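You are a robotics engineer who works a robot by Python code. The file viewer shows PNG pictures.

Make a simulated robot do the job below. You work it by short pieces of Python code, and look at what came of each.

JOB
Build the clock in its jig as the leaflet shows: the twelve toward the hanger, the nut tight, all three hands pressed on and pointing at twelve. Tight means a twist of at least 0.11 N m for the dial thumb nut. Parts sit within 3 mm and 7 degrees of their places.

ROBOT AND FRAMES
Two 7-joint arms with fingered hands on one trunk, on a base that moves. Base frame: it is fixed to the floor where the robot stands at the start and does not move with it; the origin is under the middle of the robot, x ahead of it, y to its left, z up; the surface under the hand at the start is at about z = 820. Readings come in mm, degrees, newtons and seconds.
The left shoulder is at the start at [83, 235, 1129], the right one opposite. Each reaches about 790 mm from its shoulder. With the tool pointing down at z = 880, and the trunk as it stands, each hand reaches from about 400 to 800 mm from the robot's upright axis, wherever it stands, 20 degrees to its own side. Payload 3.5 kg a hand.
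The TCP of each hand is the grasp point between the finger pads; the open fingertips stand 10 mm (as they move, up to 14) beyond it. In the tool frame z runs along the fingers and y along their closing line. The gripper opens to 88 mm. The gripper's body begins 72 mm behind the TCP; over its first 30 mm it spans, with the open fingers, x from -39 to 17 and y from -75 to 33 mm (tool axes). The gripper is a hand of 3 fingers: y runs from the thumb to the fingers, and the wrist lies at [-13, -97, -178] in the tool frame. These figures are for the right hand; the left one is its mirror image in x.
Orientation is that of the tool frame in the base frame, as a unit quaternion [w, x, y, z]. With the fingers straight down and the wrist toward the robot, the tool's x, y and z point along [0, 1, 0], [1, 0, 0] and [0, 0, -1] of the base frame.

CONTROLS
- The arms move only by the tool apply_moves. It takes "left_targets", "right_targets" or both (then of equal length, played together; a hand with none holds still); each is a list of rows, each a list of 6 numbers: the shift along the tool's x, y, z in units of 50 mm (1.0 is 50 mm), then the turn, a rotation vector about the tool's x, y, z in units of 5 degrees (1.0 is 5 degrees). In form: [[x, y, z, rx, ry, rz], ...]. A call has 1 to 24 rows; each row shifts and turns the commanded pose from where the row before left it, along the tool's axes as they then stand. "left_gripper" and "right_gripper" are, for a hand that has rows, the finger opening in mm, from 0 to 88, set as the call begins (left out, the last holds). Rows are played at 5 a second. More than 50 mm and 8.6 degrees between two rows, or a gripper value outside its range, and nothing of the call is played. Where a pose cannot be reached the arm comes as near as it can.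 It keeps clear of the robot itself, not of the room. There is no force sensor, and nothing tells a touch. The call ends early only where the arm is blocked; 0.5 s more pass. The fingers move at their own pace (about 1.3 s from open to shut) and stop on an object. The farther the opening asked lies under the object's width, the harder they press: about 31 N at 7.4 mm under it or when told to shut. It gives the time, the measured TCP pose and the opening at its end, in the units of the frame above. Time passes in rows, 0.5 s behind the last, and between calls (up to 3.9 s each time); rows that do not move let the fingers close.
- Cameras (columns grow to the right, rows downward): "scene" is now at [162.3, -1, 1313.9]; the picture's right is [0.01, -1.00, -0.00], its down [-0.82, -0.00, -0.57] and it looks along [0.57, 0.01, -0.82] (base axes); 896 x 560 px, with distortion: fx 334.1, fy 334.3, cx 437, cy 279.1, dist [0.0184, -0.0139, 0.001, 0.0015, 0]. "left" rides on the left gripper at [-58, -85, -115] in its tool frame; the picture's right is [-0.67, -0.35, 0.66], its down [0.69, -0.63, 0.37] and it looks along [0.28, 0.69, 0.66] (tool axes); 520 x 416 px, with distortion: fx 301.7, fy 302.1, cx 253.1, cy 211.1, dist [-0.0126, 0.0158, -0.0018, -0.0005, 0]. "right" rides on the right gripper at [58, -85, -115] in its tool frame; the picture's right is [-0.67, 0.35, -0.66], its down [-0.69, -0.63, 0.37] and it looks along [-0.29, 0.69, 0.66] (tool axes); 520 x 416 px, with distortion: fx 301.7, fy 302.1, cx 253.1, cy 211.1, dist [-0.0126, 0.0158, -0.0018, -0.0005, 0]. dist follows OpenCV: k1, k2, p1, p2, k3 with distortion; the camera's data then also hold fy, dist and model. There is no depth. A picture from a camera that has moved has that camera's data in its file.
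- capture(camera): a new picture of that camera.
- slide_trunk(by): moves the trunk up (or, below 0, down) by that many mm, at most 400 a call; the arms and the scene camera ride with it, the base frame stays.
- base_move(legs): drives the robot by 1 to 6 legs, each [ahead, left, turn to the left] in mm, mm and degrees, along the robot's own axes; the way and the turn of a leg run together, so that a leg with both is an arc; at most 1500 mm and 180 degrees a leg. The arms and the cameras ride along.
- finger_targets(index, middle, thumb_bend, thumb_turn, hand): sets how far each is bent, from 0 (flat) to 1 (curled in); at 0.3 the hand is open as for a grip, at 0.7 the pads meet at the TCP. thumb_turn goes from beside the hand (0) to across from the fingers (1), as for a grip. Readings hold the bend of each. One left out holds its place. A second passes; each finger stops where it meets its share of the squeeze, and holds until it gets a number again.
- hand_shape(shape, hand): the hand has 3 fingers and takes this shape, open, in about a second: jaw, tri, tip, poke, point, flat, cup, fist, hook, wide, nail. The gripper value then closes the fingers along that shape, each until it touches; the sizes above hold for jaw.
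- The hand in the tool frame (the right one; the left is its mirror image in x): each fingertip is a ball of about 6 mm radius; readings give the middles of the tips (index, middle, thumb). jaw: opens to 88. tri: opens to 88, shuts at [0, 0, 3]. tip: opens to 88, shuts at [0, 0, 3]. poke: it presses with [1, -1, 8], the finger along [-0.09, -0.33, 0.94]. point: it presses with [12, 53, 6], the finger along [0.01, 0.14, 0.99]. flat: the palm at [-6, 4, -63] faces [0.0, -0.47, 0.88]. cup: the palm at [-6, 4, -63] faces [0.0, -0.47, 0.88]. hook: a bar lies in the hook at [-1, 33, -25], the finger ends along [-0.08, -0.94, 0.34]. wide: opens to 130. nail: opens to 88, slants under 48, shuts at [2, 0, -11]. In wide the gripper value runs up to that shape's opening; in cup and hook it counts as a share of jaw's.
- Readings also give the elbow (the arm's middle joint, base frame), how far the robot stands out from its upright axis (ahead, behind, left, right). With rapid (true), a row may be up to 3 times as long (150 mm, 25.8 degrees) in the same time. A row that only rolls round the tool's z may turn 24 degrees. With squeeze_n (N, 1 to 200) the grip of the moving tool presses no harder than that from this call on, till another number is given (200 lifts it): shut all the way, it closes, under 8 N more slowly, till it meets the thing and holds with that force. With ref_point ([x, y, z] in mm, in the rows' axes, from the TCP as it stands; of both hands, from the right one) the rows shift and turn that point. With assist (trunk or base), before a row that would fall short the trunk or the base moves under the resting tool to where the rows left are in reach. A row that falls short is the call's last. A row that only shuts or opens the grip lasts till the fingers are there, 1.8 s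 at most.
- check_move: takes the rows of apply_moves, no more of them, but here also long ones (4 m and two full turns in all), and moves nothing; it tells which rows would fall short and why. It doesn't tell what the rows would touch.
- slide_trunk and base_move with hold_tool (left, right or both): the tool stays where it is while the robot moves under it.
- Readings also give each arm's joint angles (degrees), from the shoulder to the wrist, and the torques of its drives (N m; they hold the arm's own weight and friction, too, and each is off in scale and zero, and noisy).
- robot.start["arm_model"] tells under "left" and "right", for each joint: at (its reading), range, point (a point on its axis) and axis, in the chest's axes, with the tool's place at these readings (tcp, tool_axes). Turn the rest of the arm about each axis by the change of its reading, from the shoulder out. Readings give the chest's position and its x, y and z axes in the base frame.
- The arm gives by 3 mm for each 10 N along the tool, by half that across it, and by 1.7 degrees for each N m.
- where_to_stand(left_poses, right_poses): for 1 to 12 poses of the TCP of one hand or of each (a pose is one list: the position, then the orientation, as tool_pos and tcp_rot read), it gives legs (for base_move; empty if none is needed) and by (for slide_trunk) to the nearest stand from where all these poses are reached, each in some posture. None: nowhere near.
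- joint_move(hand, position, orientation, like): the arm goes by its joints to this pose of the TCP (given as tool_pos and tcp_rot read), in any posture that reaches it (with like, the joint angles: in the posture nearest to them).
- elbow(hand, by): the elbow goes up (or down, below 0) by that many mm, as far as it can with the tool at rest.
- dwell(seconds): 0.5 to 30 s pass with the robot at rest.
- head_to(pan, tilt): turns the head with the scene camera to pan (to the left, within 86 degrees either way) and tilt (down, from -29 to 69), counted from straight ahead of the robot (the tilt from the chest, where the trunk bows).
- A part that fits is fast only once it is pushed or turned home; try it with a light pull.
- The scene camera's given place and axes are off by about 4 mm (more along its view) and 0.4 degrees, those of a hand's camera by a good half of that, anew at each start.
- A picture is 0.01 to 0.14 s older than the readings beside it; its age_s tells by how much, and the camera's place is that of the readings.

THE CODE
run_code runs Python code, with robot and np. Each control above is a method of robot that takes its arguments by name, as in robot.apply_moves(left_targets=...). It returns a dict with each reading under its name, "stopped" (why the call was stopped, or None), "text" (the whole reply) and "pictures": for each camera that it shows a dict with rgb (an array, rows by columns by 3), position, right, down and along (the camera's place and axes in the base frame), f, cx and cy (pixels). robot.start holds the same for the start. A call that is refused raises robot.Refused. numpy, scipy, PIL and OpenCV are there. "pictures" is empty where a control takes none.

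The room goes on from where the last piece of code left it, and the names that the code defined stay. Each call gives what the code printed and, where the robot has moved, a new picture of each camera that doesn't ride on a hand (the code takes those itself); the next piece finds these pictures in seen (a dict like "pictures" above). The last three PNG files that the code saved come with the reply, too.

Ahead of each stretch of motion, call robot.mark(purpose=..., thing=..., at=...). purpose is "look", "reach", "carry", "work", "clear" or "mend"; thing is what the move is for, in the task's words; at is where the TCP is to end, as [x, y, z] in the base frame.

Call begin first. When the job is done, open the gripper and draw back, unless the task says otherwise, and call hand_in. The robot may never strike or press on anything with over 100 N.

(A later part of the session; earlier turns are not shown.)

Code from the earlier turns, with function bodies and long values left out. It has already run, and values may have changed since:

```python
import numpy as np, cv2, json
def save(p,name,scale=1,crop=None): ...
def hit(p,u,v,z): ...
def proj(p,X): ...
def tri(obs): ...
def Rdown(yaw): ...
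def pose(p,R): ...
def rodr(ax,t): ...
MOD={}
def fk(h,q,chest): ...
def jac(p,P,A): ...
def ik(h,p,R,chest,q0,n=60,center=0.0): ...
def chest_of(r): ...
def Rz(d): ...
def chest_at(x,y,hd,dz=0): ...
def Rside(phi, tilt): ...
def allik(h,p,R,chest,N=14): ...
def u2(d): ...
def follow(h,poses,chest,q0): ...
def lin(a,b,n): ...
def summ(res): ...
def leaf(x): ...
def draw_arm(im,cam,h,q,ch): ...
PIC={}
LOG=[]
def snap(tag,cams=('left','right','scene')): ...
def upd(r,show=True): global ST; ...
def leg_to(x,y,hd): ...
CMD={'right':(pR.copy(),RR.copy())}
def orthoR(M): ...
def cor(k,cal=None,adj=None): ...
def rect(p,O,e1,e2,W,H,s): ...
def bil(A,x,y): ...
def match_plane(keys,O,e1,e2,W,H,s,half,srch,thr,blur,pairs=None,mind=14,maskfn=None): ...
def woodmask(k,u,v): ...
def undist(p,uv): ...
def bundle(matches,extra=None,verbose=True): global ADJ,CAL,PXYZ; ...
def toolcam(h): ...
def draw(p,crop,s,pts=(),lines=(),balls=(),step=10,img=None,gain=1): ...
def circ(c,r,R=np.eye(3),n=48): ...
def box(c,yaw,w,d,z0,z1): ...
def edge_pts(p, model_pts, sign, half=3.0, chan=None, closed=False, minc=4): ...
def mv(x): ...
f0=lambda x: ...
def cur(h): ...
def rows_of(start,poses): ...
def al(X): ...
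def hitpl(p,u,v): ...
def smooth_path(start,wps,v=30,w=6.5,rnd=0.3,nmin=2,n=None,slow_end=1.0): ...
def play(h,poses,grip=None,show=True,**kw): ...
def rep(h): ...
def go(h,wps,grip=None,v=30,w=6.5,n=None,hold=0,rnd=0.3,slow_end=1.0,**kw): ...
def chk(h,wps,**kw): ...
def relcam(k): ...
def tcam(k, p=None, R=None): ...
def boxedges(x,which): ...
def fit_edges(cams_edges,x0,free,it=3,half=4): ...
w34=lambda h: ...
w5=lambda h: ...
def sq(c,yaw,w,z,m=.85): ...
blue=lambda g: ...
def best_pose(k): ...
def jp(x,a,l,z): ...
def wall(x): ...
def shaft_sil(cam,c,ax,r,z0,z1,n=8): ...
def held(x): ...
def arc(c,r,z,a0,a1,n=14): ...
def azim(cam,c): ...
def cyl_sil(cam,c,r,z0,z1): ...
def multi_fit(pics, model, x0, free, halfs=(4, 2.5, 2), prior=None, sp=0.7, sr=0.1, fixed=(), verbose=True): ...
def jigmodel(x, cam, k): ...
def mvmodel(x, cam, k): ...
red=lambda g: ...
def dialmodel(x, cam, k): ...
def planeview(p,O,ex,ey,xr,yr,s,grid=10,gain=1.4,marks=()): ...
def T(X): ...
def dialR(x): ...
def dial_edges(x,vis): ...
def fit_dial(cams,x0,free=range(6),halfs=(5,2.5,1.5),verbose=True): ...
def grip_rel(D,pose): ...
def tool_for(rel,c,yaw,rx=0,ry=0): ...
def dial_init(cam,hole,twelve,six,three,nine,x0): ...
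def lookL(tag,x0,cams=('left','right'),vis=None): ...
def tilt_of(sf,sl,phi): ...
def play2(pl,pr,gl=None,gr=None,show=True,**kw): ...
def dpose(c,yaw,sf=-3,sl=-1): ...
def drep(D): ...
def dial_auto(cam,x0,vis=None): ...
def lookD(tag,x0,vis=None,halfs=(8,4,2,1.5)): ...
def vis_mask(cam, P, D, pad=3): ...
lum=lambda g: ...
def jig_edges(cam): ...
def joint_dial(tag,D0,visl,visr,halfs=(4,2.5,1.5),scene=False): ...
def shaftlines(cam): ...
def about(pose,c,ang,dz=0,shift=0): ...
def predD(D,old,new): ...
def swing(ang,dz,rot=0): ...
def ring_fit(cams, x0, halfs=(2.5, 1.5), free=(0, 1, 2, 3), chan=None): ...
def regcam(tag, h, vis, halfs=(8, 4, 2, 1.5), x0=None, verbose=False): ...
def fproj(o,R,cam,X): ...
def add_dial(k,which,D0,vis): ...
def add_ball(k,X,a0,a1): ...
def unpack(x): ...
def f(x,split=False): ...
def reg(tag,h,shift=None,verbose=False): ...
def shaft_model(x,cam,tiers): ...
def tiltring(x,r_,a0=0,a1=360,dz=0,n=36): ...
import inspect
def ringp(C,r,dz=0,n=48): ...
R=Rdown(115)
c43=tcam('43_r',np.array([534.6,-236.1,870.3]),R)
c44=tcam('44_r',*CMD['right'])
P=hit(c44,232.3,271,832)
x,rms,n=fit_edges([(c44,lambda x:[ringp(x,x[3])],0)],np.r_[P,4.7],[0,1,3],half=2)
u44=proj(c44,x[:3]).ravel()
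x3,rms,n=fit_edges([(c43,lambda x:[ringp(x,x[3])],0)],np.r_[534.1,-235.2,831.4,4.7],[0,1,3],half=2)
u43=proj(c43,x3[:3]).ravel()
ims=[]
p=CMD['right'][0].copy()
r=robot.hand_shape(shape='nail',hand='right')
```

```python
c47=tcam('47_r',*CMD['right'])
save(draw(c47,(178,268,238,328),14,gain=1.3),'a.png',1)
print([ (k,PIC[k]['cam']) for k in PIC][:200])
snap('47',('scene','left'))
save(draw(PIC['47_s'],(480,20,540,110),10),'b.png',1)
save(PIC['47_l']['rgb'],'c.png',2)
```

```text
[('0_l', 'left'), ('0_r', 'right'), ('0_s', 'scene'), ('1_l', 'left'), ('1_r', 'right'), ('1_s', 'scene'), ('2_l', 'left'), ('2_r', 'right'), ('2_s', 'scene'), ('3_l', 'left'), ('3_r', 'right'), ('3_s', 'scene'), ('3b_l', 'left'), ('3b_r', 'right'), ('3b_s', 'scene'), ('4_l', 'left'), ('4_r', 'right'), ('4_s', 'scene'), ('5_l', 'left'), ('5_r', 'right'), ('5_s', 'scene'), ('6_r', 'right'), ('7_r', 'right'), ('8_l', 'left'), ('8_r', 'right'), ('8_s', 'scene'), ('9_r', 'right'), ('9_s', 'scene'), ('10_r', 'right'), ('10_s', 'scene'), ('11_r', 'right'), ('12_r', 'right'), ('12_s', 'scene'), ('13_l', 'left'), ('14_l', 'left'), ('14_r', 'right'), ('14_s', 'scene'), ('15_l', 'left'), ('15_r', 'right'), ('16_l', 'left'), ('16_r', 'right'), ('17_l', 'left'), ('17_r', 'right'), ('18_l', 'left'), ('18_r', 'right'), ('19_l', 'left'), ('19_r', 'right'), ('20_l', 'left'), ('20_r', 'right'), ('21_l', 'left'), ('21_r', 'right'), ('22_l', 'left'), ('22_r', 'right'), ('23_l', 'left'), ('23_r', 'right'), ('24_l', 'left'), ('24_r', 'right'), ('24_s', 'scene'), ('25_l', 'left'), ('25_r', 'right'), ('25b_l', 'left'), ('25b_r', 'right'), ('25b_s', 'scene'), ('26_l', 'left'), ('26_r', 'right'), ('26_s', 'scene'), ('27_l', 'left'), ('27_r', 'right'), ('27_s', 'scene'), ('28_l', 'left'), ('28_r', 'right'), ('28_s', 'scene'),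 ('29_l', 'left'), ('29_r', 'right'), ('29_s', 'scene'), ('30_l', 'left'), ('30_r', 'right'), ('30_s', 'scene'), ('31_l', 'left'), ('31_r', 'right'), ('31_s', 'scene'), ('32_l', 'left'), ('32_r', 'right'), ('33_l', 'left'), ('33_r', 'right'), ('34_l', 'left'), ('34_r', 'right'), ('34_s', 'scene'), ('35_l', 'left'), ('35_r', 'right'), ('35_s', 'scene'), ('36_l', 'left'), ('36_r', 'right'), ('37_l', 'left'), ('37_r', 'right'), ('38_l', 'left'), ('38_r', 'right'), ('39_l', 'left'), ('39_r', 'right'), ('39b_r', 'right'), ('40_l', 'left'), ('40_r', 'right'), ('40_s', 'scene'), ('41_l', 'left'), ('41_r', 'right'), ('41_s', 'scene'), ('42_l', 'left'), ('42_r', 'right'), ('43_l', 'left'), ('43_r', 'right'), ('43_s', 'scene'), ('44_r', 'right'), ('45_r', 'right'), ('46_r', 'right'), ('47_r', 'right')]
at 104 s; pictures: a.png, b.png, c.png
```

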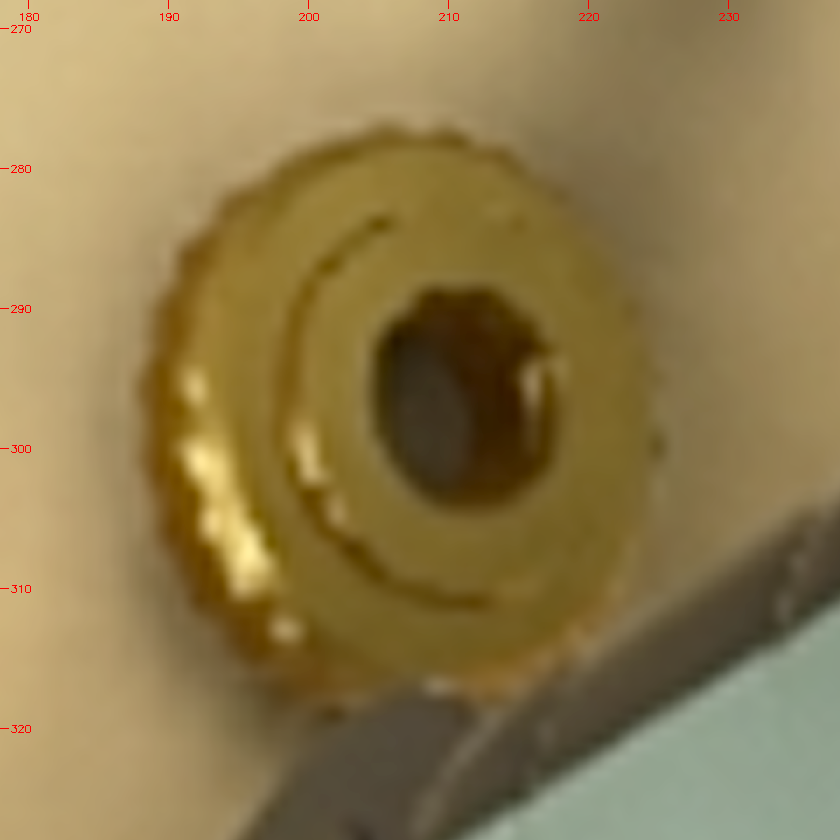

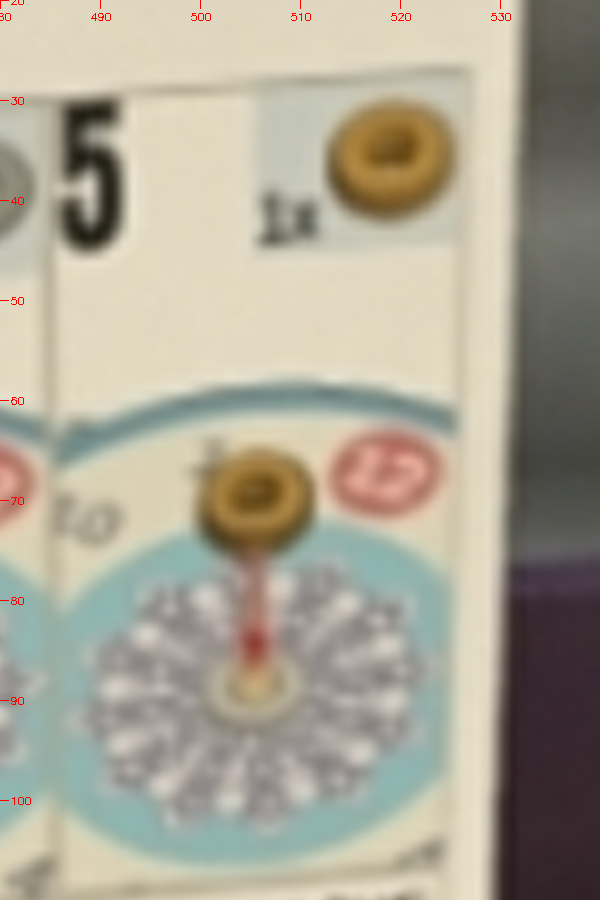

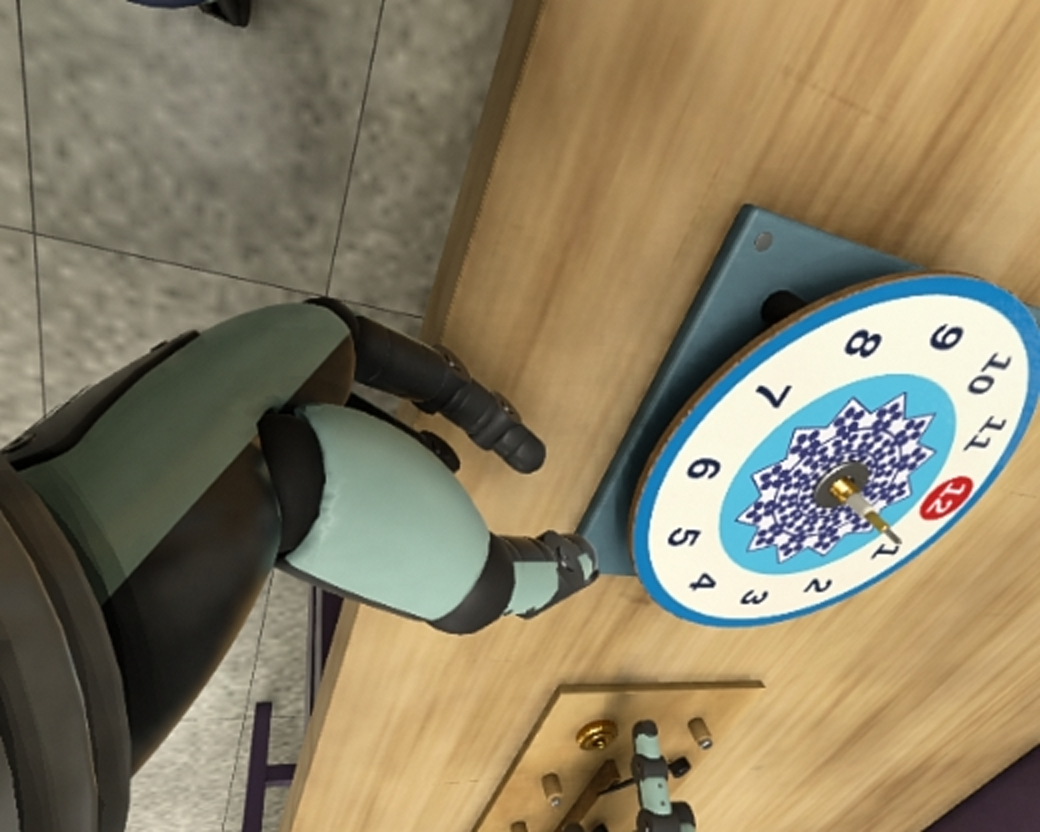

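```python
x,rms,n=fit_edges([(c47,lambda x:[ringp(x,x[3])],0)],np.r_[hit(c47,211.3,296.4,833),4.7],[0,1,3],half=2); print(x,rms,n); u47=proj(c47,x[:3]).ravel(); print(u47)
for z in(832,833,834): print(z,hit(c47,*u47,z))
N=x[:3].copy()
save(draw(c47,(178,268,238,328),14,gain=1.3,lines=[ringp(N,4.7),ringp(N,8),ringp(N,11.2,-2),ringp(N,11.2,-7)]),'a.png',1)
gl=reg('47','left'); print(gl['D'])
save(draw(gl,(278,347,318,387),20,gain=1.3,lines=[ringp(N-[1.7,.6,.7],4.7),ringp(N-[1.7,.6,.7],11.2,-2),ringp(N-[1.7,.6,.7],11.2,-7)]),'b.png',1)
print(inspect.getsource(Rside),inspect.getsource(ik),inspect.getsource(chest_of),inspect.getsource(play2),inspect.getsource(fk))
print(ST.keys())
for s in LOG:
    t=s['right_fingertips']
    if t[1][2]<-25: print(s['t'],s['right_gripper_width'],t,s['right_tool_pos'])
```

```text
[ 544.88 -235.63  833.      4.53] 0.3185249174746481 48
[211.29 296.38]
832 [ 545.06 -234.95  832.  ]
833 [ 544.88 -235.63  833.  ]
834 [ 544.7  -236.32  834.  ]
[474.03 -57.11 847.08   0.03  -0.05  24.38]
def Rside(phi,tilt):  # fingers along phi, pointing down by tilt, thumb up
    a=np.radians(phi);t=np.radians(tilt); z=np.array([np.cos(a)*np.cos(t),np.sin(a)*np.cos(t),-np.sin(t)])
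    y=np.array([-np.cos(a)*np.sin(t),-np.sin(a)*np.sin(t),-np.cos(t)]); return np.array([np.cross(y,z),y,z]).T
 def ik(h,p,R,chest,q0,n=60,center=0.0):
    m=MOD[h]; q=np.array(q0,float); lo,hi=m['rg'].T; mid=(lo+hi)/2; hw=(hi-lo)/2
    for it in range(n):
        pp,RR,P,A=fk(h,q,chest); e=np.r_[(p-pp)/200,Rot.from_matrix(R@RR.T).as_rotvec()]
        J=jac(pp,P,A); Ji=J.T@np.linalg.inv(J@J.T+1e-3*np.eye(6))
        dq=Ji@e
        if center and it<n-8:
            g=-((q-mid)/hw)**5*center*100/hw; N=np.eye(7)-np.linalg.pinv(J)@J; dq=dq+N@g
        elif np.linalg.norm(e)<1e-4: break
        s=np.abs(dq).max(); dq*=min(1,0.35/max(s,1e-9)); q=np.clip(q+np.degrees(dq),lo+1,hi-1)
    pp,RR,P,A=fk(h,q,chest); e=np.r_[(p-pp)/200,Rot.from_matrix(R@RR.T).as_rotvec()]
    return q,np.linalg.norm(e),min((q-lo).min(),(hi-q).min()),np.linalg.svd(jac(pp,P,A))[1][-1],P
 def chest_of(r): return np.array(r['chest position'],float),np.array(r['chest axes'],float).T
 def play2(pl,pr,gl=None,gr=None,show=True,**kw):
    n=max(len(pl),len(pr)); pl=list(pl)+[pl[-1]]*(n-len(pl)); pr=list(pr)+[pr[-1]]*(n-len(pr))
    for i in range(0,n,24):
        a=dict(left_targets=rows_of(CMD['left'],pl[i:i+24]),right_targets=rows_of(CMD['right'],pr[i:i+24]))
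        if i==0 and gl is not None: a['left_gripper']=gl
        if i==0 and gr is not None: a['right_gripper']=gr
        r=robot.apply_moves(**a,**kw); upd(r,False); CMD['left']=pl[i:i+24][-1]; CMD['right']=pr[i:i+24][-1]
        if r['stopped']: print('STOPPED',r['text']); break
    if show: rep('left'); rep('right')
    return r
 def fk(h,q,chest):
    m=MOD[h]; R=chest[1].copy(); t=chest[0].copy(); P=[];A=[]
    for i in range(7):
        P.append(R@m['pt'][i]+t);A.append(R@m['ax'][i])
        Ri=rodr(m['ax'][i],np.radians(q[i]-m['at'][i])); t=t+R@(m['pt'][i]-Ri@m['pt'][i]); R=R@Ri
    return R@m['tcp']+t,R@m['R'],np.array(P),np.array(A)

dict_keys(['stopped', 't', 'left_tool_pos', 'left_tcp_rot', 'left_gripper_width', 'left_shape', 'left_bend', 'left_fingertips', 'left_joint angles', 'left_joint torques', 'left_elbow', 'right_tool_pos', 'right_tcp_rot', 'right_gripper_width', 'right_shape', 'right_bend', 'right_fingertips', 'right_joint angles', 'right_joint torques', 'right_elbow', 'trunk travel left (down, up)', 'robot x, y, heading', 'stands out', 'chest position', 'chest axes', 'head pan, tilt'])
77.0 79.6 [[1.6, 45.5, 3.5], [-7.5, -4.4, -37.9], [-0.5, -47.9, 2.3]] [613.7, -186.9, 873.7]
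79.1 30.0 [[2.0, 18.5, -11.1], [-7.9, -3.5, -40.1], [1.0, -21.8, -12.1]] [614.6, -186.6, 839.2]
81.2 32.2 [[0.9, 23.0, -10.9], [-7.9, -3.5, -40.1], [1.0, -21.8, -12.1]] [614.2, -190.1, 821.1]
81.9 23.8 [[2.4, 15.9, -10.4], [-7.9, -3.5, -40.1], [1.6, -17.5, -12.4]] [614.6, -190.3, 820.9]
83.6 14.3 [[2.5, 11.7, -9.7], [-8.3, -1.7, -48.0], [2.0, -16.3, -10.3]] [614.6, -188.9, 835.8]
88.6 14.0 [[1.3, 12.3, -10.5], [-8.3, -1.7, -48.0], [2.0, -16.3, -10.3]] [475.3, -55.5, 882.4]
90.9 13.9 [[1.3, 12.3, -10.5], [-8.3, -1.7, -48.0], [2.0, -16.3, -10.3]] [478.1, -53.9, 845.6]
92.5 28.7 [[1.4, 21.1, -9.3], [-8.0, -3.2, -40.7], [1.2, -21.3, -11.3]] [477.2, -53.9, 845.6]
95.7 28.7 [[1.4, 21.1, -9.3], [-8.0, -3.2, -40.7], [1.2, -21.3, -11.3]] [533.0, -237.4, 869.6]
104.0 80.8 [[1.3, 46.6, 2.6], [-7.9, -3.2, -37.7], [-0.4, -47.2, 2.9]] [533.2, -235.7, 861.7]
at 104 s; pictures: a.png, b.png
```

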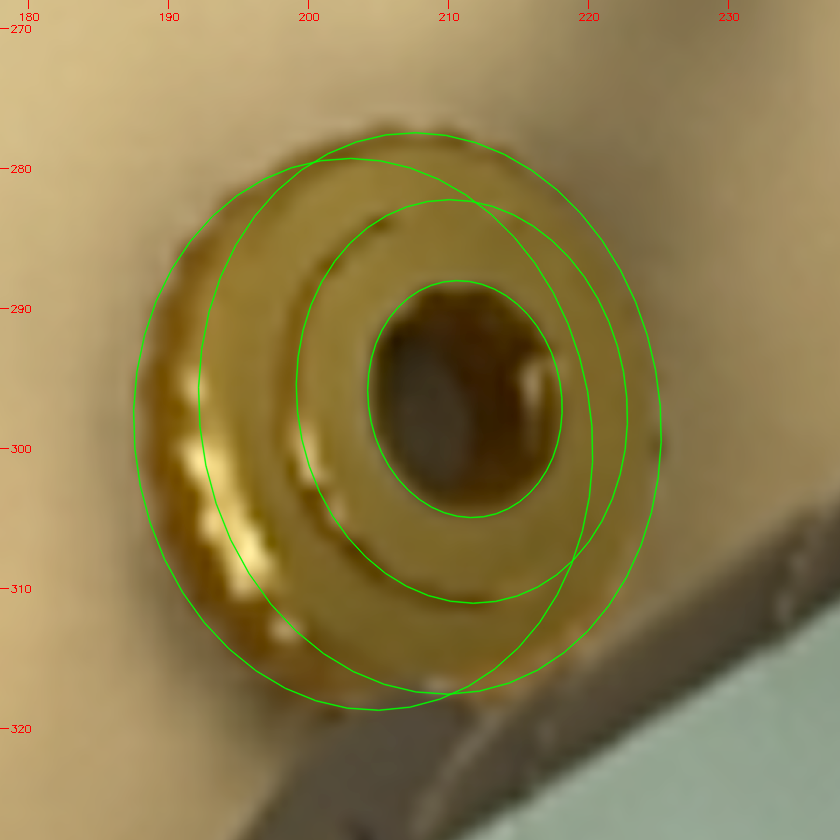

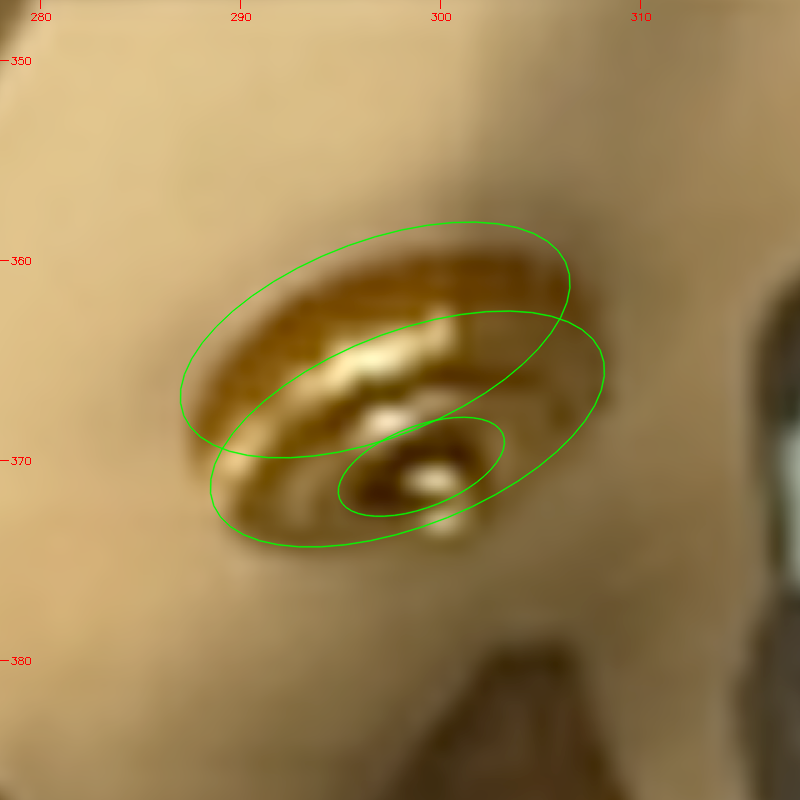

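```python
ch=chest_of(ST); qL=np.array(ST['left_joint angles']); qR=np.array(ST['right_joint angles'])
print(ch,qL,MOD['left']['rg'],MOD['right']['rg'])
def Rzy(z,y):
    z=np.array(z,float); z/=np.linalg.norm(z); y=np.array(y,float); y=y-z*(y@z); y/=np.linalg.norm(y); return np.array([np.cross(y,z),y,z]).T
def hoR(phi,el,roll):
    # right tool z along azimuth phi, elevation el; roll 0: right y level and ahead, left y down
    z=np.array([np.cos(np.radians(phi))*np.cos(np.radians(el)),np.sin(np.radians(phi))*np.cos(np.radians(el)),np.sin(np.radians(el))])
    y=np.array([np.cos(np.radians(phi-90)),np.sin(np.radians(phi-90)),0])
    Rr=Rzy(z,y)@Rz(roll); Rl=Rzy(-z,-Rr[:,0]); return Rr,Rl
pick=(np.array([544.8,-235.8,840.]),Rdown(115))
for H in ([500,-110,950],[540,-100,950],[470,-150,930]):
  H=np.array(H,float)
  for phi in (105,125,145):
    for el in (0,15):
      for roll in (-30,0,30):
        Rr,Rl=hoR(phi,el,roll)
        a=follow('right',smooth_path(pick,[(H,Rr)],n=10),ch,qR)
        b=follow('left',smooth_path(CMD['left'],[(H,Rl)],n=8),ch,qL)
        print(H,phi,el,roll,'Rr y',Rr[:,1].round(1),'R',summ(a),a[-1][0].round(),'L',summ(b),b[-1][0].round())
```

```text
-57.] L (e0 m18 s0.31 z1073) [ 108.   14.  -93.   84.   69.  -53. -140.]
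[ 500. -110.  950.] 125 15 0 Rr y [0.8 0.6 0. ] R (e35 m1 s0.12 z860) [  33.   16.   28.   75.  142. -110.   57.] L (e0 m18 s0.32 z1073) [  94.   14.  -72.   76.   91.  -61. -150.]
[ 500. -110.  950.] 125 15 30 Rr y [ 0.6  0.6 -0.5] R (e10 m1 s0.13 z884) [  33.   28.   16.   78.  141. -110.   85.] L (e0 m19 s0.32 z1035) [  82.    7.  -51.   66.  105.  -75. -148.]
[ 500. -110.  950.] 145 0 -30 Rr y [0.5 0.7 0.5] R (e482 m1 s0.09 z900) [  60.   -1.  136.   23.  163. -163.  171.] L (e0 m17 s0.47 z1074) [  98.    7.  -88.   86.   46.  -77. -102.]
[ 500. -110.  950.] 145 0 0 Rr y [0.6 0.8 0. ] R (e65 m1 s0.13 z925) [  46.   30.   11.   56.  160. -132.   56.] L (e0 m18 s0.37 z1072) [ 96.  14. -83.  88.  52. -56. -99.]
[ 500. -110.  950.] 145 0 30 Rr y [ 0.5  0.7 -0.5] R (e8 m1 s0.19 z954) [  47.   40.   -3.   62.  156. -127.   78.] L (e0 m18 s0.22 z1069) [  93.   19.  -82.   86.   61.  -30. -100.]
[ 500. -110.  950.] 145 15 -30 Rr y [0.6 0.6 0.5] R (e463 m1 s0.09 z896) [  59.   -5.  143.   23.  163. -163.  171.] L (e0 m17 s0.45 z1076) [ 104.    6.  -85.   81.   69.  -80. -116.]
[ 500. -110.  950.] 145 15 0 Rr y [0.6 0.8 0. ] R (e279 m1 s0.10 z910) [  46.   23.   21.   51.  163. -139.   68.] L (e0 m18 s0.37 z1075) [  99.   11.  -78.   80.   79.  -67. -114.]
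[ 500. -110.  950.] 145 15 30 Rr y [ 0.4  0.8 -0.5] R (e332 m1 s0.00 z935) [  47.   32.    7.   53.  163. -139.   91.] L (e0 m18 s0.31 z1074) [  91.   14.  -70.   78.   88.  -55. -114.]
[ 540. -100.  950.] 105 0 -30 Rr y [0.8 0.2 0.5] R (e0 m9 s0.23 z856) [ 35.   9.  35.  78. 130. -96.  14.] L (e0 m18 s0.30 z1066) [ 110.   15. -110.   70.    8.    2. -111.]
[ 540. -100.  950.] 105 0 0 Rr y [1.  0.3 0. ] R (e0 m12 s0.24 z854) [ 29.  18.  23.  89. 115. -83.  48.] L (e115 m1 s0.22 z993) [  74.   -1.  -31.   55.   93.  -77. -171.]
[ 540. -100.  950.] 105 0 30 Rr y [ 0.8  0.2 -0.5] R (e0 m14 s0.24 z884) [ 29.  32.  12.  93. 112. -84.  86.] L (e97 m1 s0.06 z997) [  89.  -11.   -2.   19.   99.  -97. -171.]
[ 540. -100.  950.] 105 15 -30 Rr y [0.9 0.1 0.5] R (e0 m3 s0.14 z855) [ 37.   2.  43.  72. 136. -99.  15.] L (e102 m1 s0.18 z1069) [  95.   15.  -77.   68.   90.  -46. -171.]
[ 540. -100.  950.] 105 15 0 Rr y [1.  0.3 0. ] R (e0 m7 s0.13 z844) [ 30.  10.  30.  84. 123. -86.  46.] L (e79 m1 s0.28 z1036) [  84.   -2.  -35.   48.   93.  -88. -171.]
[ 540. -100.  950.] 105 15 30 Rr y [ 0.8  0.3 -0.5] R (e0 m10 s0.07 z860) [ 29.  21.  21.  87. 118. -89.  83.] L (e40 m1 s0.08 z1042) [  90.  -10.  -12.   26.   98. -104. -171.]
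[ 540. -100.  950.] 125 0 -30 Rr y [0.7 0.5 0.5] R (e1058 m1 s0.00 z950) [  54.   82.  -61.  113.  -63.   14. -163.] L (e0 m18 s0.30 z1070) [ 105.   15.  -99.   79.   39.  -35. -121.]
[ 540. -100.  950.] 125 0 0 Rr y [0.8 0.6 0. ] R (e0 m8 s0.14 z896) [  42.   22.   25.   67.  134. -112.   50.] L (e0 m10 s0.11 z1069) [  98.   17.  -87.   72.   90.  -27. -162.]
[ 540. -100.  950.] 125 0 30 Rr y [ 0.7  0.5 -0.5] R (e0 m12 s0.18 z921) [  42.   34.   10.   71.  133. -109.   79.] L (e0 m1 s0.21 z998) [  75.    3.  -40.   59.  102.  -66. -171.]
[ 540. -100.  950.] 125 15 -30 Rr y [0.8 0.4 0.5] R (e104 m1 s0.10 z901) [  49.   10.   48.   49.  147. -129.   32.] L (e0 m18 s0.26 z1072) [ 108.   13.  -94.   74.   74.  -46. -152.]
[ 540. -100.  950.] 125 15 0 Rr y [0.8 0.6 0. ] R (e69 m1 s0.10 z886) [  42.   16.   33.   62.  138. -116.   56.] L (e0 m10 s0.31 z1072) [  92.    9.  -65.   63.   94.  -65. -162.]
[ 540. -100.  950.] 125 15 30 Rr y [ 0.6  0.6 -0.5] R (e80 m1 s0.01 z905) [  42.   26.   19.   64.  138. -116.   84.] L (e0 m13 s0.28 z1045) [  85.    1.  -43.   50.  106.  -79. -158.]
[ 540. -100.  950.] 145 0 -30 Rr y [0.5 0.7 0.5] R (e103 m1 s0.12 z971) [  62.   21.   46.   27.  163. -163.   59.] L (e0 m17 s0.45 z1073) [  99.    7.  -88.   78.   45.  -68. -109.]
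[ 540. -100.  950.] 145 0 0 Rr y [0.6 0.8 0. ] R (e476 m1 s0.01 z895) [  51.   16.  118.    3.  163. -163.  166.] L (e0 m18 s0.31 z1071) [  97.   13.  -84.   78.   55.  -47. -108.]
[ 540. -100.  950.] 145 0 30 Rr y [ 0.5  0.7 -0.5] R (e1062 m1 s0.00 z1015) [ 136.  106.  115.    3.  163. -114. -169.] L (e0 m19 s0.14 z1070) [  96.   17.  -85.   75.   78.  -23. -119.]
[ 540. -100.  950.] 145 15 -30 Rr y [0.6 0.6 0.5] R (e450 m1 s0.00 z914) [  64.   -3.  146.   23.  163. -163.  171.] L (e0 m18 s0.40 z1075) [ 104.    5.  -85.   71.   69.  -73. -126.]
[ 540. -100.  950.] 145 15 0 Rr y [0.6 0.8 0. ] R (e408 m1 s0.00 z908) [  57.    9.  116.   23.  163. -163.  171.] L (e0 m18 s0.34 z1074) [  99.    9.  -76.   69.   82.  -63. -125.]
[ 540. -100.  950.] 145 15 30 Rr y [ 0.4  0.8 -0.5] R (e322 m1 s0.08 z957) [  59.   23.   69.   23.  163. -163.  171.] L (e0 m19 s0.30 z1073) [  90.   10.  -65.   66.   94.  -57. -127.]
[ 470. -150.  930.] 105 0 -30 Rr y [0.8 0.2 0.5] R (e0 m5 s0.28 z829) [ 20.  11.  33.  90. 139. -97.  16.] L (e0 m18 s0.35 z1066) [ 108.   13. -106.   83.   19.  -18. -115.]
[ 470. -150.  930.] 105 0 0 Rr y [1.  0.3 0. ] R (e0 m9 s0.28 z836) [ 14.  20.  26. 101. 124. -85.  48.] L (e0 m19 s0.15 z1067) [ 117.   10. -117.   73.   22.   17. -100.]
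[ 470. -150.  930.] 105 0 30 Rr y [ 0.8  0.2 -0.5] R (e0 m11 s0.28 z874) [ 13.  36.  16. 105. 119. -82.  83.] L (e30 m1 s0.20 z969) [  69.   -9.  -26.   55.  102.  -91. -171.]
[ 470. -150.  930.] 105 15 -30 Rr y [0.9 0.1 0.5] R (e17 m1 s0.23 z825) [ 22.   4.  38.  85. 146. -99.  18.] L (e0 m18 s0.12 z1069) [ 126.    6. -119.   80.   69.  -11. -149.]
[ 470. -150.  930.] 105 15 0 Rr y [1.  0.3 0. ] R (e1 m1 s0.23 z824) [ 15.  11.  30.  95. 132. -88.  47.] L (e23 m1 s0.29 z1031) [  83.    3.  -56.   68.   95.  -75. -171.]
[ 470. -150.  930.] 105 15 30 Rr y [ 0.8  0.3 -0.5] R (e0 m2 s0.22 z845) [ 14.  24.  22.  99. 127. -88.  82.] L (e0 m3 s0.28 z1024) [  82.   -5.  -40.   49.  111.  -92. -168.]
[ 470. -150.  930.] 125 0 -30 Rr y [0.7 0.5 0.5] R (e40 m1 s0.23 z859) [  30.   19.   29.   72.  157. -121.   28.] L (e0 m17 s0.40 z1070) [ 100.   10.  -94.   88.   36.  -53. -113.]
[ 470. -150.  930.] 125 0 0 Rr y [0.8 0.6 0. ] R (e1 m1 s0.24 z864) [  25.   26.   22.   83.  144. -109.   51.] L (e0 m18 s0.22 z1069) [ 103.   14.  -95.   85.   56.  -28. -118.]
[ 470. -150.  930.] 125 0 30 Rr y [ 0.7  0.5 -0.5] R (e0 m6 s0.26 z900) [  24.   40.   11.   88.  140. -104.   78.] L (e0 m15 s0.17 z1018) [  79.   11.  -66.   76.   97.  -42. -156.]
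[ 470. -150.  930.] 125 15 -30 Rr y [0.8 0.4 0.5] R (e266 m1 s0.15 z849) [  31.   11.   36.   68.  161. -123.   34.] L (e0 m17 s0.35 z1072) [ 106.    8.  -92.   84.   65.  -58. -132.]
[ 470. -150.  930.] 125 15 0 Rr y [0.8 0.6 0. ] R (e62 m1 s0.17 z849) [  26.   19.   28.   78.  149. -113.   57.] L (e0 m18 s0.31 z1072) [  97.    9.  -79.   78.   86.  -56. -141.]
[ 470. -150.  930.] 125 15 30 Rr y [ 0.6  0.6 -0.5] R (e30 m1 s0.18 z876) [  25.   31.   17.   81.  147. -111.   83.] L (e0 m18 s0.30 z1038) [  84.    6.  -60.   70.  102.  -65. -144.]
[ 470. -150.  930.] 145 0 -30 Rr y [0.5 0.7 0.5] R (e636 m1 s0.06 z1013) [  88.   31.  -59.    3.  163. -163.   31.] L (e0 m17 s0.47 z1073) [ 97.  -0. -89.  84.  45. -82. -97.]
[ 470. -150.  930.] 145 0 0 Rr y [0.6 0.8 0. ] R (e82 m1 s0.19 z907) [  37.   33.   12.   62.  163. -134.   57.] L (e0 m17 s0.40 z1071) [ 95.   7. -84.  87.  48. -60. -92.]
[ 470. -150.  930.] 145 0 30 Rr y [ 0.5  0.7 -0.5] R (e20 m1 s0.23 z943) [  38.   45.   -3.   69.  161. -125.   75.] L (e0 m18 s0.28 z1060) [ 90.  12. -81.  86.  50. -36. -89.]
[ 470. -150.  930.] 145 15 -30 Rr y [0.6 0.6 0.5] R (e469 m1 s0.05 z870) [  47.    5.  116.    4.  163. -163.  166.] L (e0 m17 s0.46 z1075) [ 104.   -1.  -86.   78.   68.  -83. -110.]
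[ 470. -150.  930.] 145 15 0 Rr y [0.6 0.8 0. ] R (e425 m1 s0.09 z883) [  47.   12.   96.   23.  163. -163.  171.] L (e0 m17 s0.38 z1074) [ 100.    5.  -81.   79.   75.  -67. -106.]
[ 470. -150.  930.] 145 15 30 Rr y [ 0.4  0.8 -0.5] R (e626 m1 s0.10 z1016) [ 113.   59. -146.   34.  163. -163.   93.] L (e0 m18 s0.29 z1073) [  93.    9.  -75.   80.   81.  -51. -104.]
at 104 s; pictures: none, as the robot has not moved
```

```python
import itertools,time
t0=time.time(); res=[]
for H in ([500,-110,960],[520,-150,970],[500,-170,990],[530,-60,980]):
  H=np.array(H,float)
  for phi in (105,115,125):
    for el in (-15,0):
      for roll in (-15,15,45,75):
        Rr,Rl=hoR(phi,el,roll)
        a=follow('right',smooth_path(pick,[(H,Rr)],n=7),ch,qR)
        if max(r[1] for r in a)*200>2: continue
        opts=[Rl] if roll<40 else [Rl,Rl@Rz(180)]
        for j,RL in enumerate(opts):
            b=follow('left',smooth_path(CMD['left'],[(H,RL)],n=6),ch,qL)
            if max(r[1] for r in b)*200>2: continue
            sc=min(min(r[2] for r in a+b)/15,min(r[3] for r in a+b)/.25)
            res.append((sc,H,phi,el,roll,j,summ(a),a[-1][0].round(),summ(b),b[-1][0].round()))
res.sort(key=lambda r:-r[0])
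for r in res[:18]: print(round(r[0],2),*r[1:])
print(time.time()-t0)
# left stroke range at the shaft
for y0 in (-90,-45,0):
    b=follow('left',smooth_path(CMD['left'],[(np.array([473,-56,900.]),Rdown(y0))],n=8),ch,qL); print(y0,summ(b),b[-1][0].round())
q0=b[-1][0]
for sg in (1,-1):
    ys=np.arange(0,sg*181,sg*15); b=follow('left',[([473,-56,860.],Rdown(y)) for y in ys],ch,q0)
    for y,r in zip(ys,b): print(y,summ([r]),r[0].round())
```

```text
1.14 [530. -60. 980.] 105 -15 75 1 (e0 m21 s0.31 z1013) [ 60.  67. -38.  92. 131. -83. 136.] (e0 m17 s0.32 z1048) [  88.   14. -102.   68.  -49.  -66.  -97.]
1.11 [530. -60. 980.] 115 -15 75 1 (e0 m21 s0.31 z1015) [ 62.  62. -37.  83. 138. -95. 129.] (e0 m16 s0.38 z1051) [  89.   12. -104.   72.  -32.  -76. -107.]
1.08 [530. -60. 980.] 105 -15 -15 0 (e0 m16 s0.30 z868) [ 31.  24.  14.  96. 110. -75.  37.] (e0 m20 s0.33 z1060) [  96.   26.  -92.   73.   -9.   15. -105.]
1.07 [ 500. -110.  960.] 115 -15 15 0 (e0 m16 s0.30 z907) [ 26.  41.   8.  99. 119. -84.  67.] (e0 m20 s0.28 z1061) [ 101.   20. -100.   73.   16.   20.  -98.]
1.06 [ 500. -110.  960.] 105 -15 75 1 (e0 m20 s0.32 z1009) [ 47.  74. -31.  99. 133. -81. 131.] (e0 m15 s0.33 z1028) [  86.    7. -102.   67.  -45.  -70. -103.]
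1.05 [530. -60. 980.] 125 -15 75 1 (e0 m20 s0.31 z1016) [  66.   57.  -38.   74.  144. -106.  123.] (e0 m15 s0.43 z1050) [  90.    9. -104.   73.  -17.  -88. -113.]
1.03 [530. -60. 980.] 125 -15 15 0 (e0 m15 s0.29 z929) [ 42.  37.   3.  84. 124. -95.  66.] (e0 m21 s0.27 z1063) [101.  27. -99.  79.  25.  11. -99.]
1.01 [ 500. -110.  960.] 105 -15 -15 0 (e0 m15 s0.30 z856) [ 22.  25.  19. 100. 117. -80.  35.] (e0 m20 s0.33 z1060) [  95.   21.  -93.   77.   -8.    5. -102.]
0.98 [530. -60. 980.] 105 0 45 1 (e0 m14 s0.26 z929) [ 35.  44.  -3.  97. 114. -78. 108.] (e0 m15 s0.30 z1043) [  90.   14. -106.   62.  -60.  -70. -113.]
0.98 [530. -60. 980.] 105 0 75 1 (e0 m14 s0.25 z983) [ 47.  56. -20.  88. 134. -88. 132.] (e0 m17 s0.30 z1064) [  96.   20. -105.   78.  -41.  -55. -114.]
0.96 [ 500. -110.  960.] 105 -15 15 0 (e0 m17 s0.31 z904) [ 21.  43.   7. 107. 107. -71.  74.] (e0 m21 s0.24 z1060) [ 100.   16. -101.   62.    2.   40.  -98.]
0.95 [ 500. -110.  960.] 115 -15 75 1 (e0 m20 s0.32 z1014) [ 51.  70. -32.  92. 139. -92. 124.] (e0 m14 s0.38 z1028) [  86.    5. -103.   70.  -29.  -80. -111.]
0.95 [ 500. -110.  960.] 125 -15 75 0 (e0 m18 s0.32 z1015) [  56.   66.  -35.   84.  146. -103.  118.] (e0 m22 s0.24 z1051) [ 91.  11. -95.  50.  11.  63. -70.]
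0.95 [ 520. -150.  970.] 115 -15 15 0 (e0 m14 s0.29 z917) [ 29.  43.  13.  91. 125. -92.  66.] (e0 m20 s0.25 z1063) [ 104.   11. -103.   61.   18.   24.  -96.]
0.94 [ 520. -150.  970.] 105 -15 75 1 (e0 m19 s0.30 z1014) [ 45.  74. -25.  92. 138. -90. 128.] (e0 m14 s0.27 z1022) [  86.   -1.  -99.   54.  -49.  -63. -102.]
0.94 [530. -60. 980.] 115 -15 -15 0 (e0 m14 s0.29 z882) [ 37.  23.  16.  87. 121. -89.  35.] (e0 m20 s0.36 z1063) [  97.   27.  -94.   82.    3.   -4. -102.]
0.92 [530. -60. 980.] 115 -15 15 0 (e0 m17 s0.29 z918) [ 36.  38.   3.  93. 113. -82.  71.] (e0 m21 s0.23 z1062) [ 103.   24. -102.   69.   11.   31.  -97.]
0.92 [530. -60. 980.] 105 -15 15 0 (e0 m18 s0.30 z914) [ 31.  41.   1. 102. 101. -70.  79.] (e0 m21 s0.23 z1061) [ 100.   20. -100.   55.   -5.   51.  -97.]
28.102940320968628
-90 (e0 m18 s0.26 z1057) [ 88.   3. -52.  49. 115. -86. -26.]
-45 (e0 m17 s0.35 z1070) [ 89.  14. -67.  76.  83. -68.  39.]
0 (e285 m1 s0.30 z1073) [ 121.   12. -108.   81.   89.  -60. -171.]
0 (e274 m1 s0.27 z1213) [ 123.    6. -118.   78.   88.  -50. -171.]
15 (e226 m1 s0.37 z1172) [ 115.    5. -105.   73.   90.  -75. -171.]
30 (e180 m1 s0.38 z1124) [ 106.   -0.  -92.   64.   91.  -98. -171.]
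45 (e139 m1 s0.30 z1091) [ 100.   -8.  -82.   52.   92. -115. -171.]
60 (e113 m1 s0.15 z1082) [ 100.  -18.  -76.   33.   93. -122. -171.]
75 (e69 m1 s0.11 z1082) [ 100.  -20.  -67.   28.   93. -133. -171.]
90 (e102 m6 s0.09 z1080) [  97.  -17.  -52.   28.   85. -142. -161.]
105 (e105 m6 s0.09 z1078) [  95.  -17.  -42.   28.   82. -148. -155.]
120 (e115 m5 s0.08 z1077) [  95.  -17.  -35.   28.   81. -150. -142.]
135 (e126 m5 s0.08 z1075) [  94.  -17.  -27.   28.   81. -152. -127.]
150 (e135 m6 s0.08 z1073) [  92.  -16.  -19.   28.   80. -152. -113.]
165 (e134 m7 s0.08 z1067) [  91.  -16.  -10.   28.   80. -151.  -99.]
180 (e122 m7 s0.09 z1060) [  89.  -16.   -1.   28.   78. -148.  -87.]
0 (e274 m1 s0.27 z1213) [ 123.    6. -118.   78.   88.  -50. -171.]
-15 (e66 m1 s0.34 z1241) [ 146.  -17. -146.   76.   16.    5. -171.]
-30 (e0 m5 s0.17 z1242) [ 136.   -5. -141.   76.  -52.    3. -138.]
-45 (e0 m16 s0.16 z1180) [ 114.   13. -110.   74.  -93.   26. -156.]
-60 (e87 m1 s0.22 z1122) [ 101.   14.  -92.   67.  -90.   41. -171.]
-75 (e222 m1 s0.22 z1085) [  94.    8.  -78.   51.  -88.   59. -171.]
-90 (e387 m1 s0.01 z1082) [  97.   -9.  -70.   10.  -83.   81. -171.]
-105 (e470 m1 s0.06 z1082) [  98.  -13.  -71.    3.  -79.   97. -171.]
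-120 (e500 m1 s0.03 z1083) [  97.   -7.  -73.   16.  -77.  103. -171.]
-135 (e544 m5 s0.11 z1086) [  96.   -1.  -73.   29.  -71.  104. -166.]
-150 (e637 m1 s0.04 z1086) [ 100.  -13.  -78.    5.  -70.  132. -171.]
-165 (e130 m1 s0.05 z1099) [108. -22. -97.   3. -85. 134. -25.]
-180 (e119 m1 s0.05 z1115) [ 113.  -21. -104.    3.  -76.  131.  -17.]
at 104 s; pictures: none, as the robot has not moved
```

```python
print(qL)
for H,phi,el,roll,j in (([500,-110,975],115,-15,15,0),([500,-110,975],120,-10,10,0),([500,-110,975],125,-15,15,0),([500,-110,975],125,-15,75,0),([500,-110,975],125,-15,45,0),([500,-110,975],115,-15,75,1)):
    H=np.array(H,float); Rr,Rl=hoR(phi,el,roll); Rl=Rl@Rz(180*j)
    a=follow('right',smooth_path(pick,[(H,Rr)],n=8),ch,qR); b=follow('left',smooth_path(CMD['left'],[(H,Rl)],n=8),ch,qL)
    print(phi,el,roll,j,summ(a),a[-1][0].round(),summ(b),b[-1][0].round())
    for y in (-30,-60,-90):
        c_=follow('left',smooth_path((H,Rl),[(np.array([473,-56,900.]),Rdown(y))],n=12),ch,b[-1][0]); print('    ',y,summ(c_),c_[-1][0].round())
q0=np.array([89,14,-67,76,83,-68,39.])
for sg in (1,-1):
    ys=-45+np.arange(0,sg*121,sg*15); b=follow('left',[([473,-56,860.],Rdown(y)) for y in ys],ch,q0)
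    for y,r in zip(ys,b): print(y,summ([r]),r[0].round())
```

```text
[  69.3   -9.8  -74.6   94.8   57.5 -129.5  -49.1]
115 -15 15 0 (e0 m15 s0.30 z912) [ 28.  42.   9. 100. 120. -85.  70.] (e0 m19 s0.25 z1067) [ 103.   21. -100.   75.   17.   20.  -97.]
     -30 (e0 m32 s0.22 z1114) [ 117.   15. -105.   79. -112.   41. -132.]
     -60 (e0 m36 s0.28 z1066) [ 88.  13. -65.  70.  95. -67.  14.]
     -90 (e0 m20 s0.22 z1128) [108.   9. -98.  49. -51.  61. 100.]
120 -10 10 0 (e0 m10 s0.29 z896) [ 30.  35.  13.  93. 127. -94.  63.] (e0 m19 s0.23 z1068) [ 109.   21. -104.   81.   35.    6. -104.]
     -30 (e0 m37 s0.22 z1146) [ 117.   15. -105.   79. -112.   41. -132.]
     -60 (e0 m35 s0.25 z1063) [ 88.  13. -64.  70.  95. -68.  15.]
     -90 (e0 m16 s0.15 z1144) [107.   9. -96.  49. -54.  61. 101.]
125 -15 15 0 (e0 m12 s0.30 z922) [ 33.  41.   7.  90. 130. -97.  66.] (e0 m19 s0.29 z1068) [ 99.  22. -94.  83.  27.  -0. -98.]
     -30 (e0 m36 s0.22 z1128) [ 117.   15. -105.   79. -112.   41. -132.]
     -60 (e0 m35 s0.30 z1043) [ 87.  12. -62.  70.  94. -69.  15.]
     -90 (e0 m26 s0.19 z1058) [ 88.   4. -52.  49. 116. -85. -26.]
125 -15 75 0 (e0 m16 s0.32 z1015) [  58.   67.  -35.   84.  148. -104.  120.] (e0 m20 s0.12 z1053) [ 91.  13. -93.  53.  10.  61. -68.]
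     -30 (e0 m31 s0.27 z930) [ 85.  11. -62.  79.  72. -80.  61.]
     -60 (e0 m37 s0.18 z1045) [ 92.  15. -72.  70. 100. -60.  14.]
     -90 (e0 m32 s0.22 z1050) [108.   9. -99.  49. -50.  60. 100.]
125 -15 45 0 (e0 m16 s0.31 z990) [ 40.  57. -10.  91. 134. -96.  95.] (e0 m19 s0.21 z1061) [ 99.  19. -99.  70.  22.  33. -84.]
     -30 (e0 m30 s0.33 z941) [ 85.  11. -63.  79.  72. -80.  61.]
     -60 (e0 m36 s0.24 z1071) [ 89.  14. -66.  70.  96. -65.  14.]
     -90 (e0 m24 s0.22 z1100) [108.   9. -99.  49. -50.  60. 100.]
115 -15 75 1 (e0 m20 s0.32 z1014) [ 53.  71. -32.  92. 141. -93. 126.] (e0 m14 s0.39 z1032) [  87.    6. -101.   72.  -29.  -79. -114.]
     -30 (e0 m7 s0.09 z1023) [ 124.   12. -114.   79. -103.   32. -127.]
     -60 (e0 m7 s0.09 z1021) [ 134.    2. -140.   70. -138.  -26.  -67.]
     -90 (e0 m12 s0.22 z1017) [ 123.    2. -134.   49. -146.  -57.  -71.]
-45 (e0 m35 s0.33 z1048) [ 85.  13. -70.  74.  79. -63.  37.]
-30 (e0 m34 s0.37 z1054) [ 87.  12. -72.  77.  70. -70.  62.]
-15 (e0 m32 s0.41 z1058) [ 88.   9. -74.  77.  67. -79.  84.]
0 (e0 m28 s0.43 z1062) [ 90.   6. -75.  74.  68. -90. 104.]
15 (e0 m24 s0.42 z1068) [  93.    1.  -77.   69.   73. -100.  121.]
30 (e0 m18 s0.36 z1079) [  96.   -4.  -79.   61.   81. -108.  136.]
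45 (e0 m12 s0.27 z1090) [ 101.  -10.  -82.   48.   92. -113.  148.]
60 (e0 m2 s0.11 z1089) [ 104.  -21.  -83.   27.   99. -116.  153.]
75 (e37 m1 s0.10 z1084) [ 100.  -19.  -66.   27.   92. -131.  171.]
-45 (e0 m35 s0.33 z1048) [ 85.  13. -70.  74.  79. -63.  37.]
-60 (e0 m34 s0.31 z1045) [ 85.  11. -67.  68.  92. -63.  11.]
-75 (e0 m30 s0.30 z1039) [ 84.   8. -61.  59. 104. -70. -12.]
-90 (e0 m24 s0.24 z1041) [ 85.   2. -54.  46. 114. -82. -32.]
-105 (e0 m14 s0.07 z1069) [ 92.  -9. -44.  20. 119. -96. -52.]
-120 (e24 m13 s0.09 z1060) [  89.  -10.  -34.   23.  113. -109.  -57.]
-135 (e44 m10 s0.08 z1060) [  89.  -12.  -22.   23.  104. -122.  -62.]
-150 (e72 m9 s0.08 z1063) [  89.  -14.   -8.   23.   90. -132.  -69.]
-165 (e106 m8 s0.07 z1068) [  90.  -15.    1.   23.   79. -139.  -79.]
at 104 s; pictures: none, as the robot has not moved
```

```python
R=Rdown(40); pN=np.array([544.8,-235.8,0])-R@np.array([1.6,-1.2,0])
H=np.array([500,-105,975.]); Rr,Rl=hoR(125,-12,10)
a=follow('right',smooth_path(CMD['right'],[(pN+[0,0,850],R),(pN+[0,0,821],R)],n=10),ch,qR); print(summ(a),a[-1][0].round())
b=follow('right',smooth_path((pN+[0,0,840],R),[(H,Rr)],n=10),ch,a[-1][0]); print(summ(b),b[-1][0].round(),b[-1][4])
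wps=[(pN+[0,0,852],Rdown(55)),(pN+[0,0,827],R)]
chk('right',wps,v=12,w=7.5)
robot.mark(purpose='mend',thing='dial thumb nut',at=list(pN+[0,0,827]))
ps=smooth_path(CMD['right'],[(pN+[0,0,852],R)],v=12,w=11)[:-1]+smooth_path((pN+[0,0,852],R),[(pN+[0,0,827],R)],n=5)
print(np.abs(np.array(rows_of(CMD['right'],ps))).round(1))
```

```text
(e0 m22 s0.35 z976) [ 25.  61. -12.  98.  86. -71.  14.]
(e0 m32 s0.40 z909) [ 33.  37.  10.  89. 132. -97.  61.] [ 258.41 -359.38  909.86]
14 rows; every row is in reach
right fingertips at the last pose, as now bent (base frame): [[582.0, -205.0, 824.0], [549.0, -245.0, 865.0], [508.0, -269.0, 824.0]]
[[0.  0.  0.  0.  0.  0.6]
 [0.  0.  0.  0.  0.  1.7]
 [0.  0.  0.  0.  0.  1.8]
 [0.  0.  0.  0.  0.  1.8]
 [0.  0.  0.  0.  0.  1.8]
 [0.  0.  0.  0.  0.  1.8]
 [0.  0.  0.  0.  0.  1.8]
 [0.  0.  0.  0.  0.  1.8]
 [0.  0.  0.  0.  0.  1.4]
 [0.  0.  0.1 0.  0.  0.5]
 [0.  0.  0.1 0.  0.  0. ]
 [0.  0.  0.2 0.  0.  0. ]
 [0.  0.  0.1 0.  0.  0. ]
 [0.  0.  0.  0.  0.  0. ]]
at 104 s; pictures: scene
```

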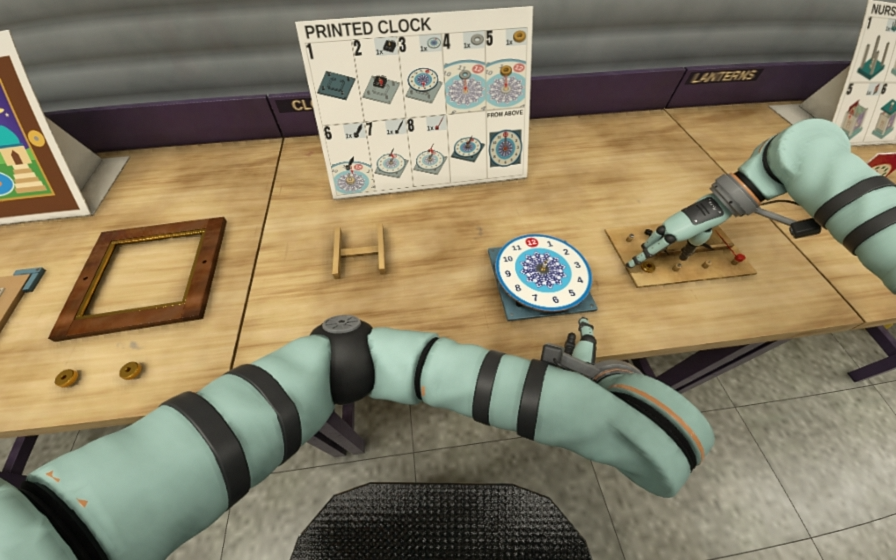

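```python
robot.mark(purpose='mend',thing='dial thumb nut',at=list(pN+[0,0,827]))
go('right',[(pN+[0,0,848],Rdown(50)),(pN+[0,0,827],R)],grip=33,v=7,w=7.6,slow_end=1.3)
snap('48',('right','left'))
c=tcam('48_r',*CMD['right']); N=np.array([544.8,-235.8,833])
tips=[CMD['right'][0]+R@np.array(t) for t in ST['right_fingertips']]
u,v=proj(c,N).ravel(); save(draw(c,(int(u-50),int(v-50),int(u+50),int(v+50)),9,lines=[ringp(N,11.2,-2),ringp(N,4.7)],balls=[(t,6) for t in tips],gain=1.4),'b.png',1)
gl=reg('48','left')
save(draw(gl,(268,337,328,397),14,gain=1.3,lines=[ringp(N-[1.7,.6,.7],11.2,-2)],balls=[(t-[1.7,.6,.7],6) for t in tips]),'a.png',1)
```

```text
t 107.4 right tcp [ 546.1 -236.3  826. ] err [-0.65 -0.05 -1.  ] rot err [-0.06  0.15  0.1 ] w 33.1 
   tips [[1.2, 23.5, -11.2], [-7.3, -2.9, -40.6], [1.2, -22.5, -10.8]] bend [0.64, 0.93, 0.45, 1.0] 
   q [38.8, 80.3, -41.7, 99.9, 90.2, -46.9, 16.1] tq [9.29, 9.76, 5.63, 0.83, 0.04, 0.26, 0.03] elbow [251.5, -475.1, 1074.0]
at 107 s; pictures: scene, b.png, a.png
```

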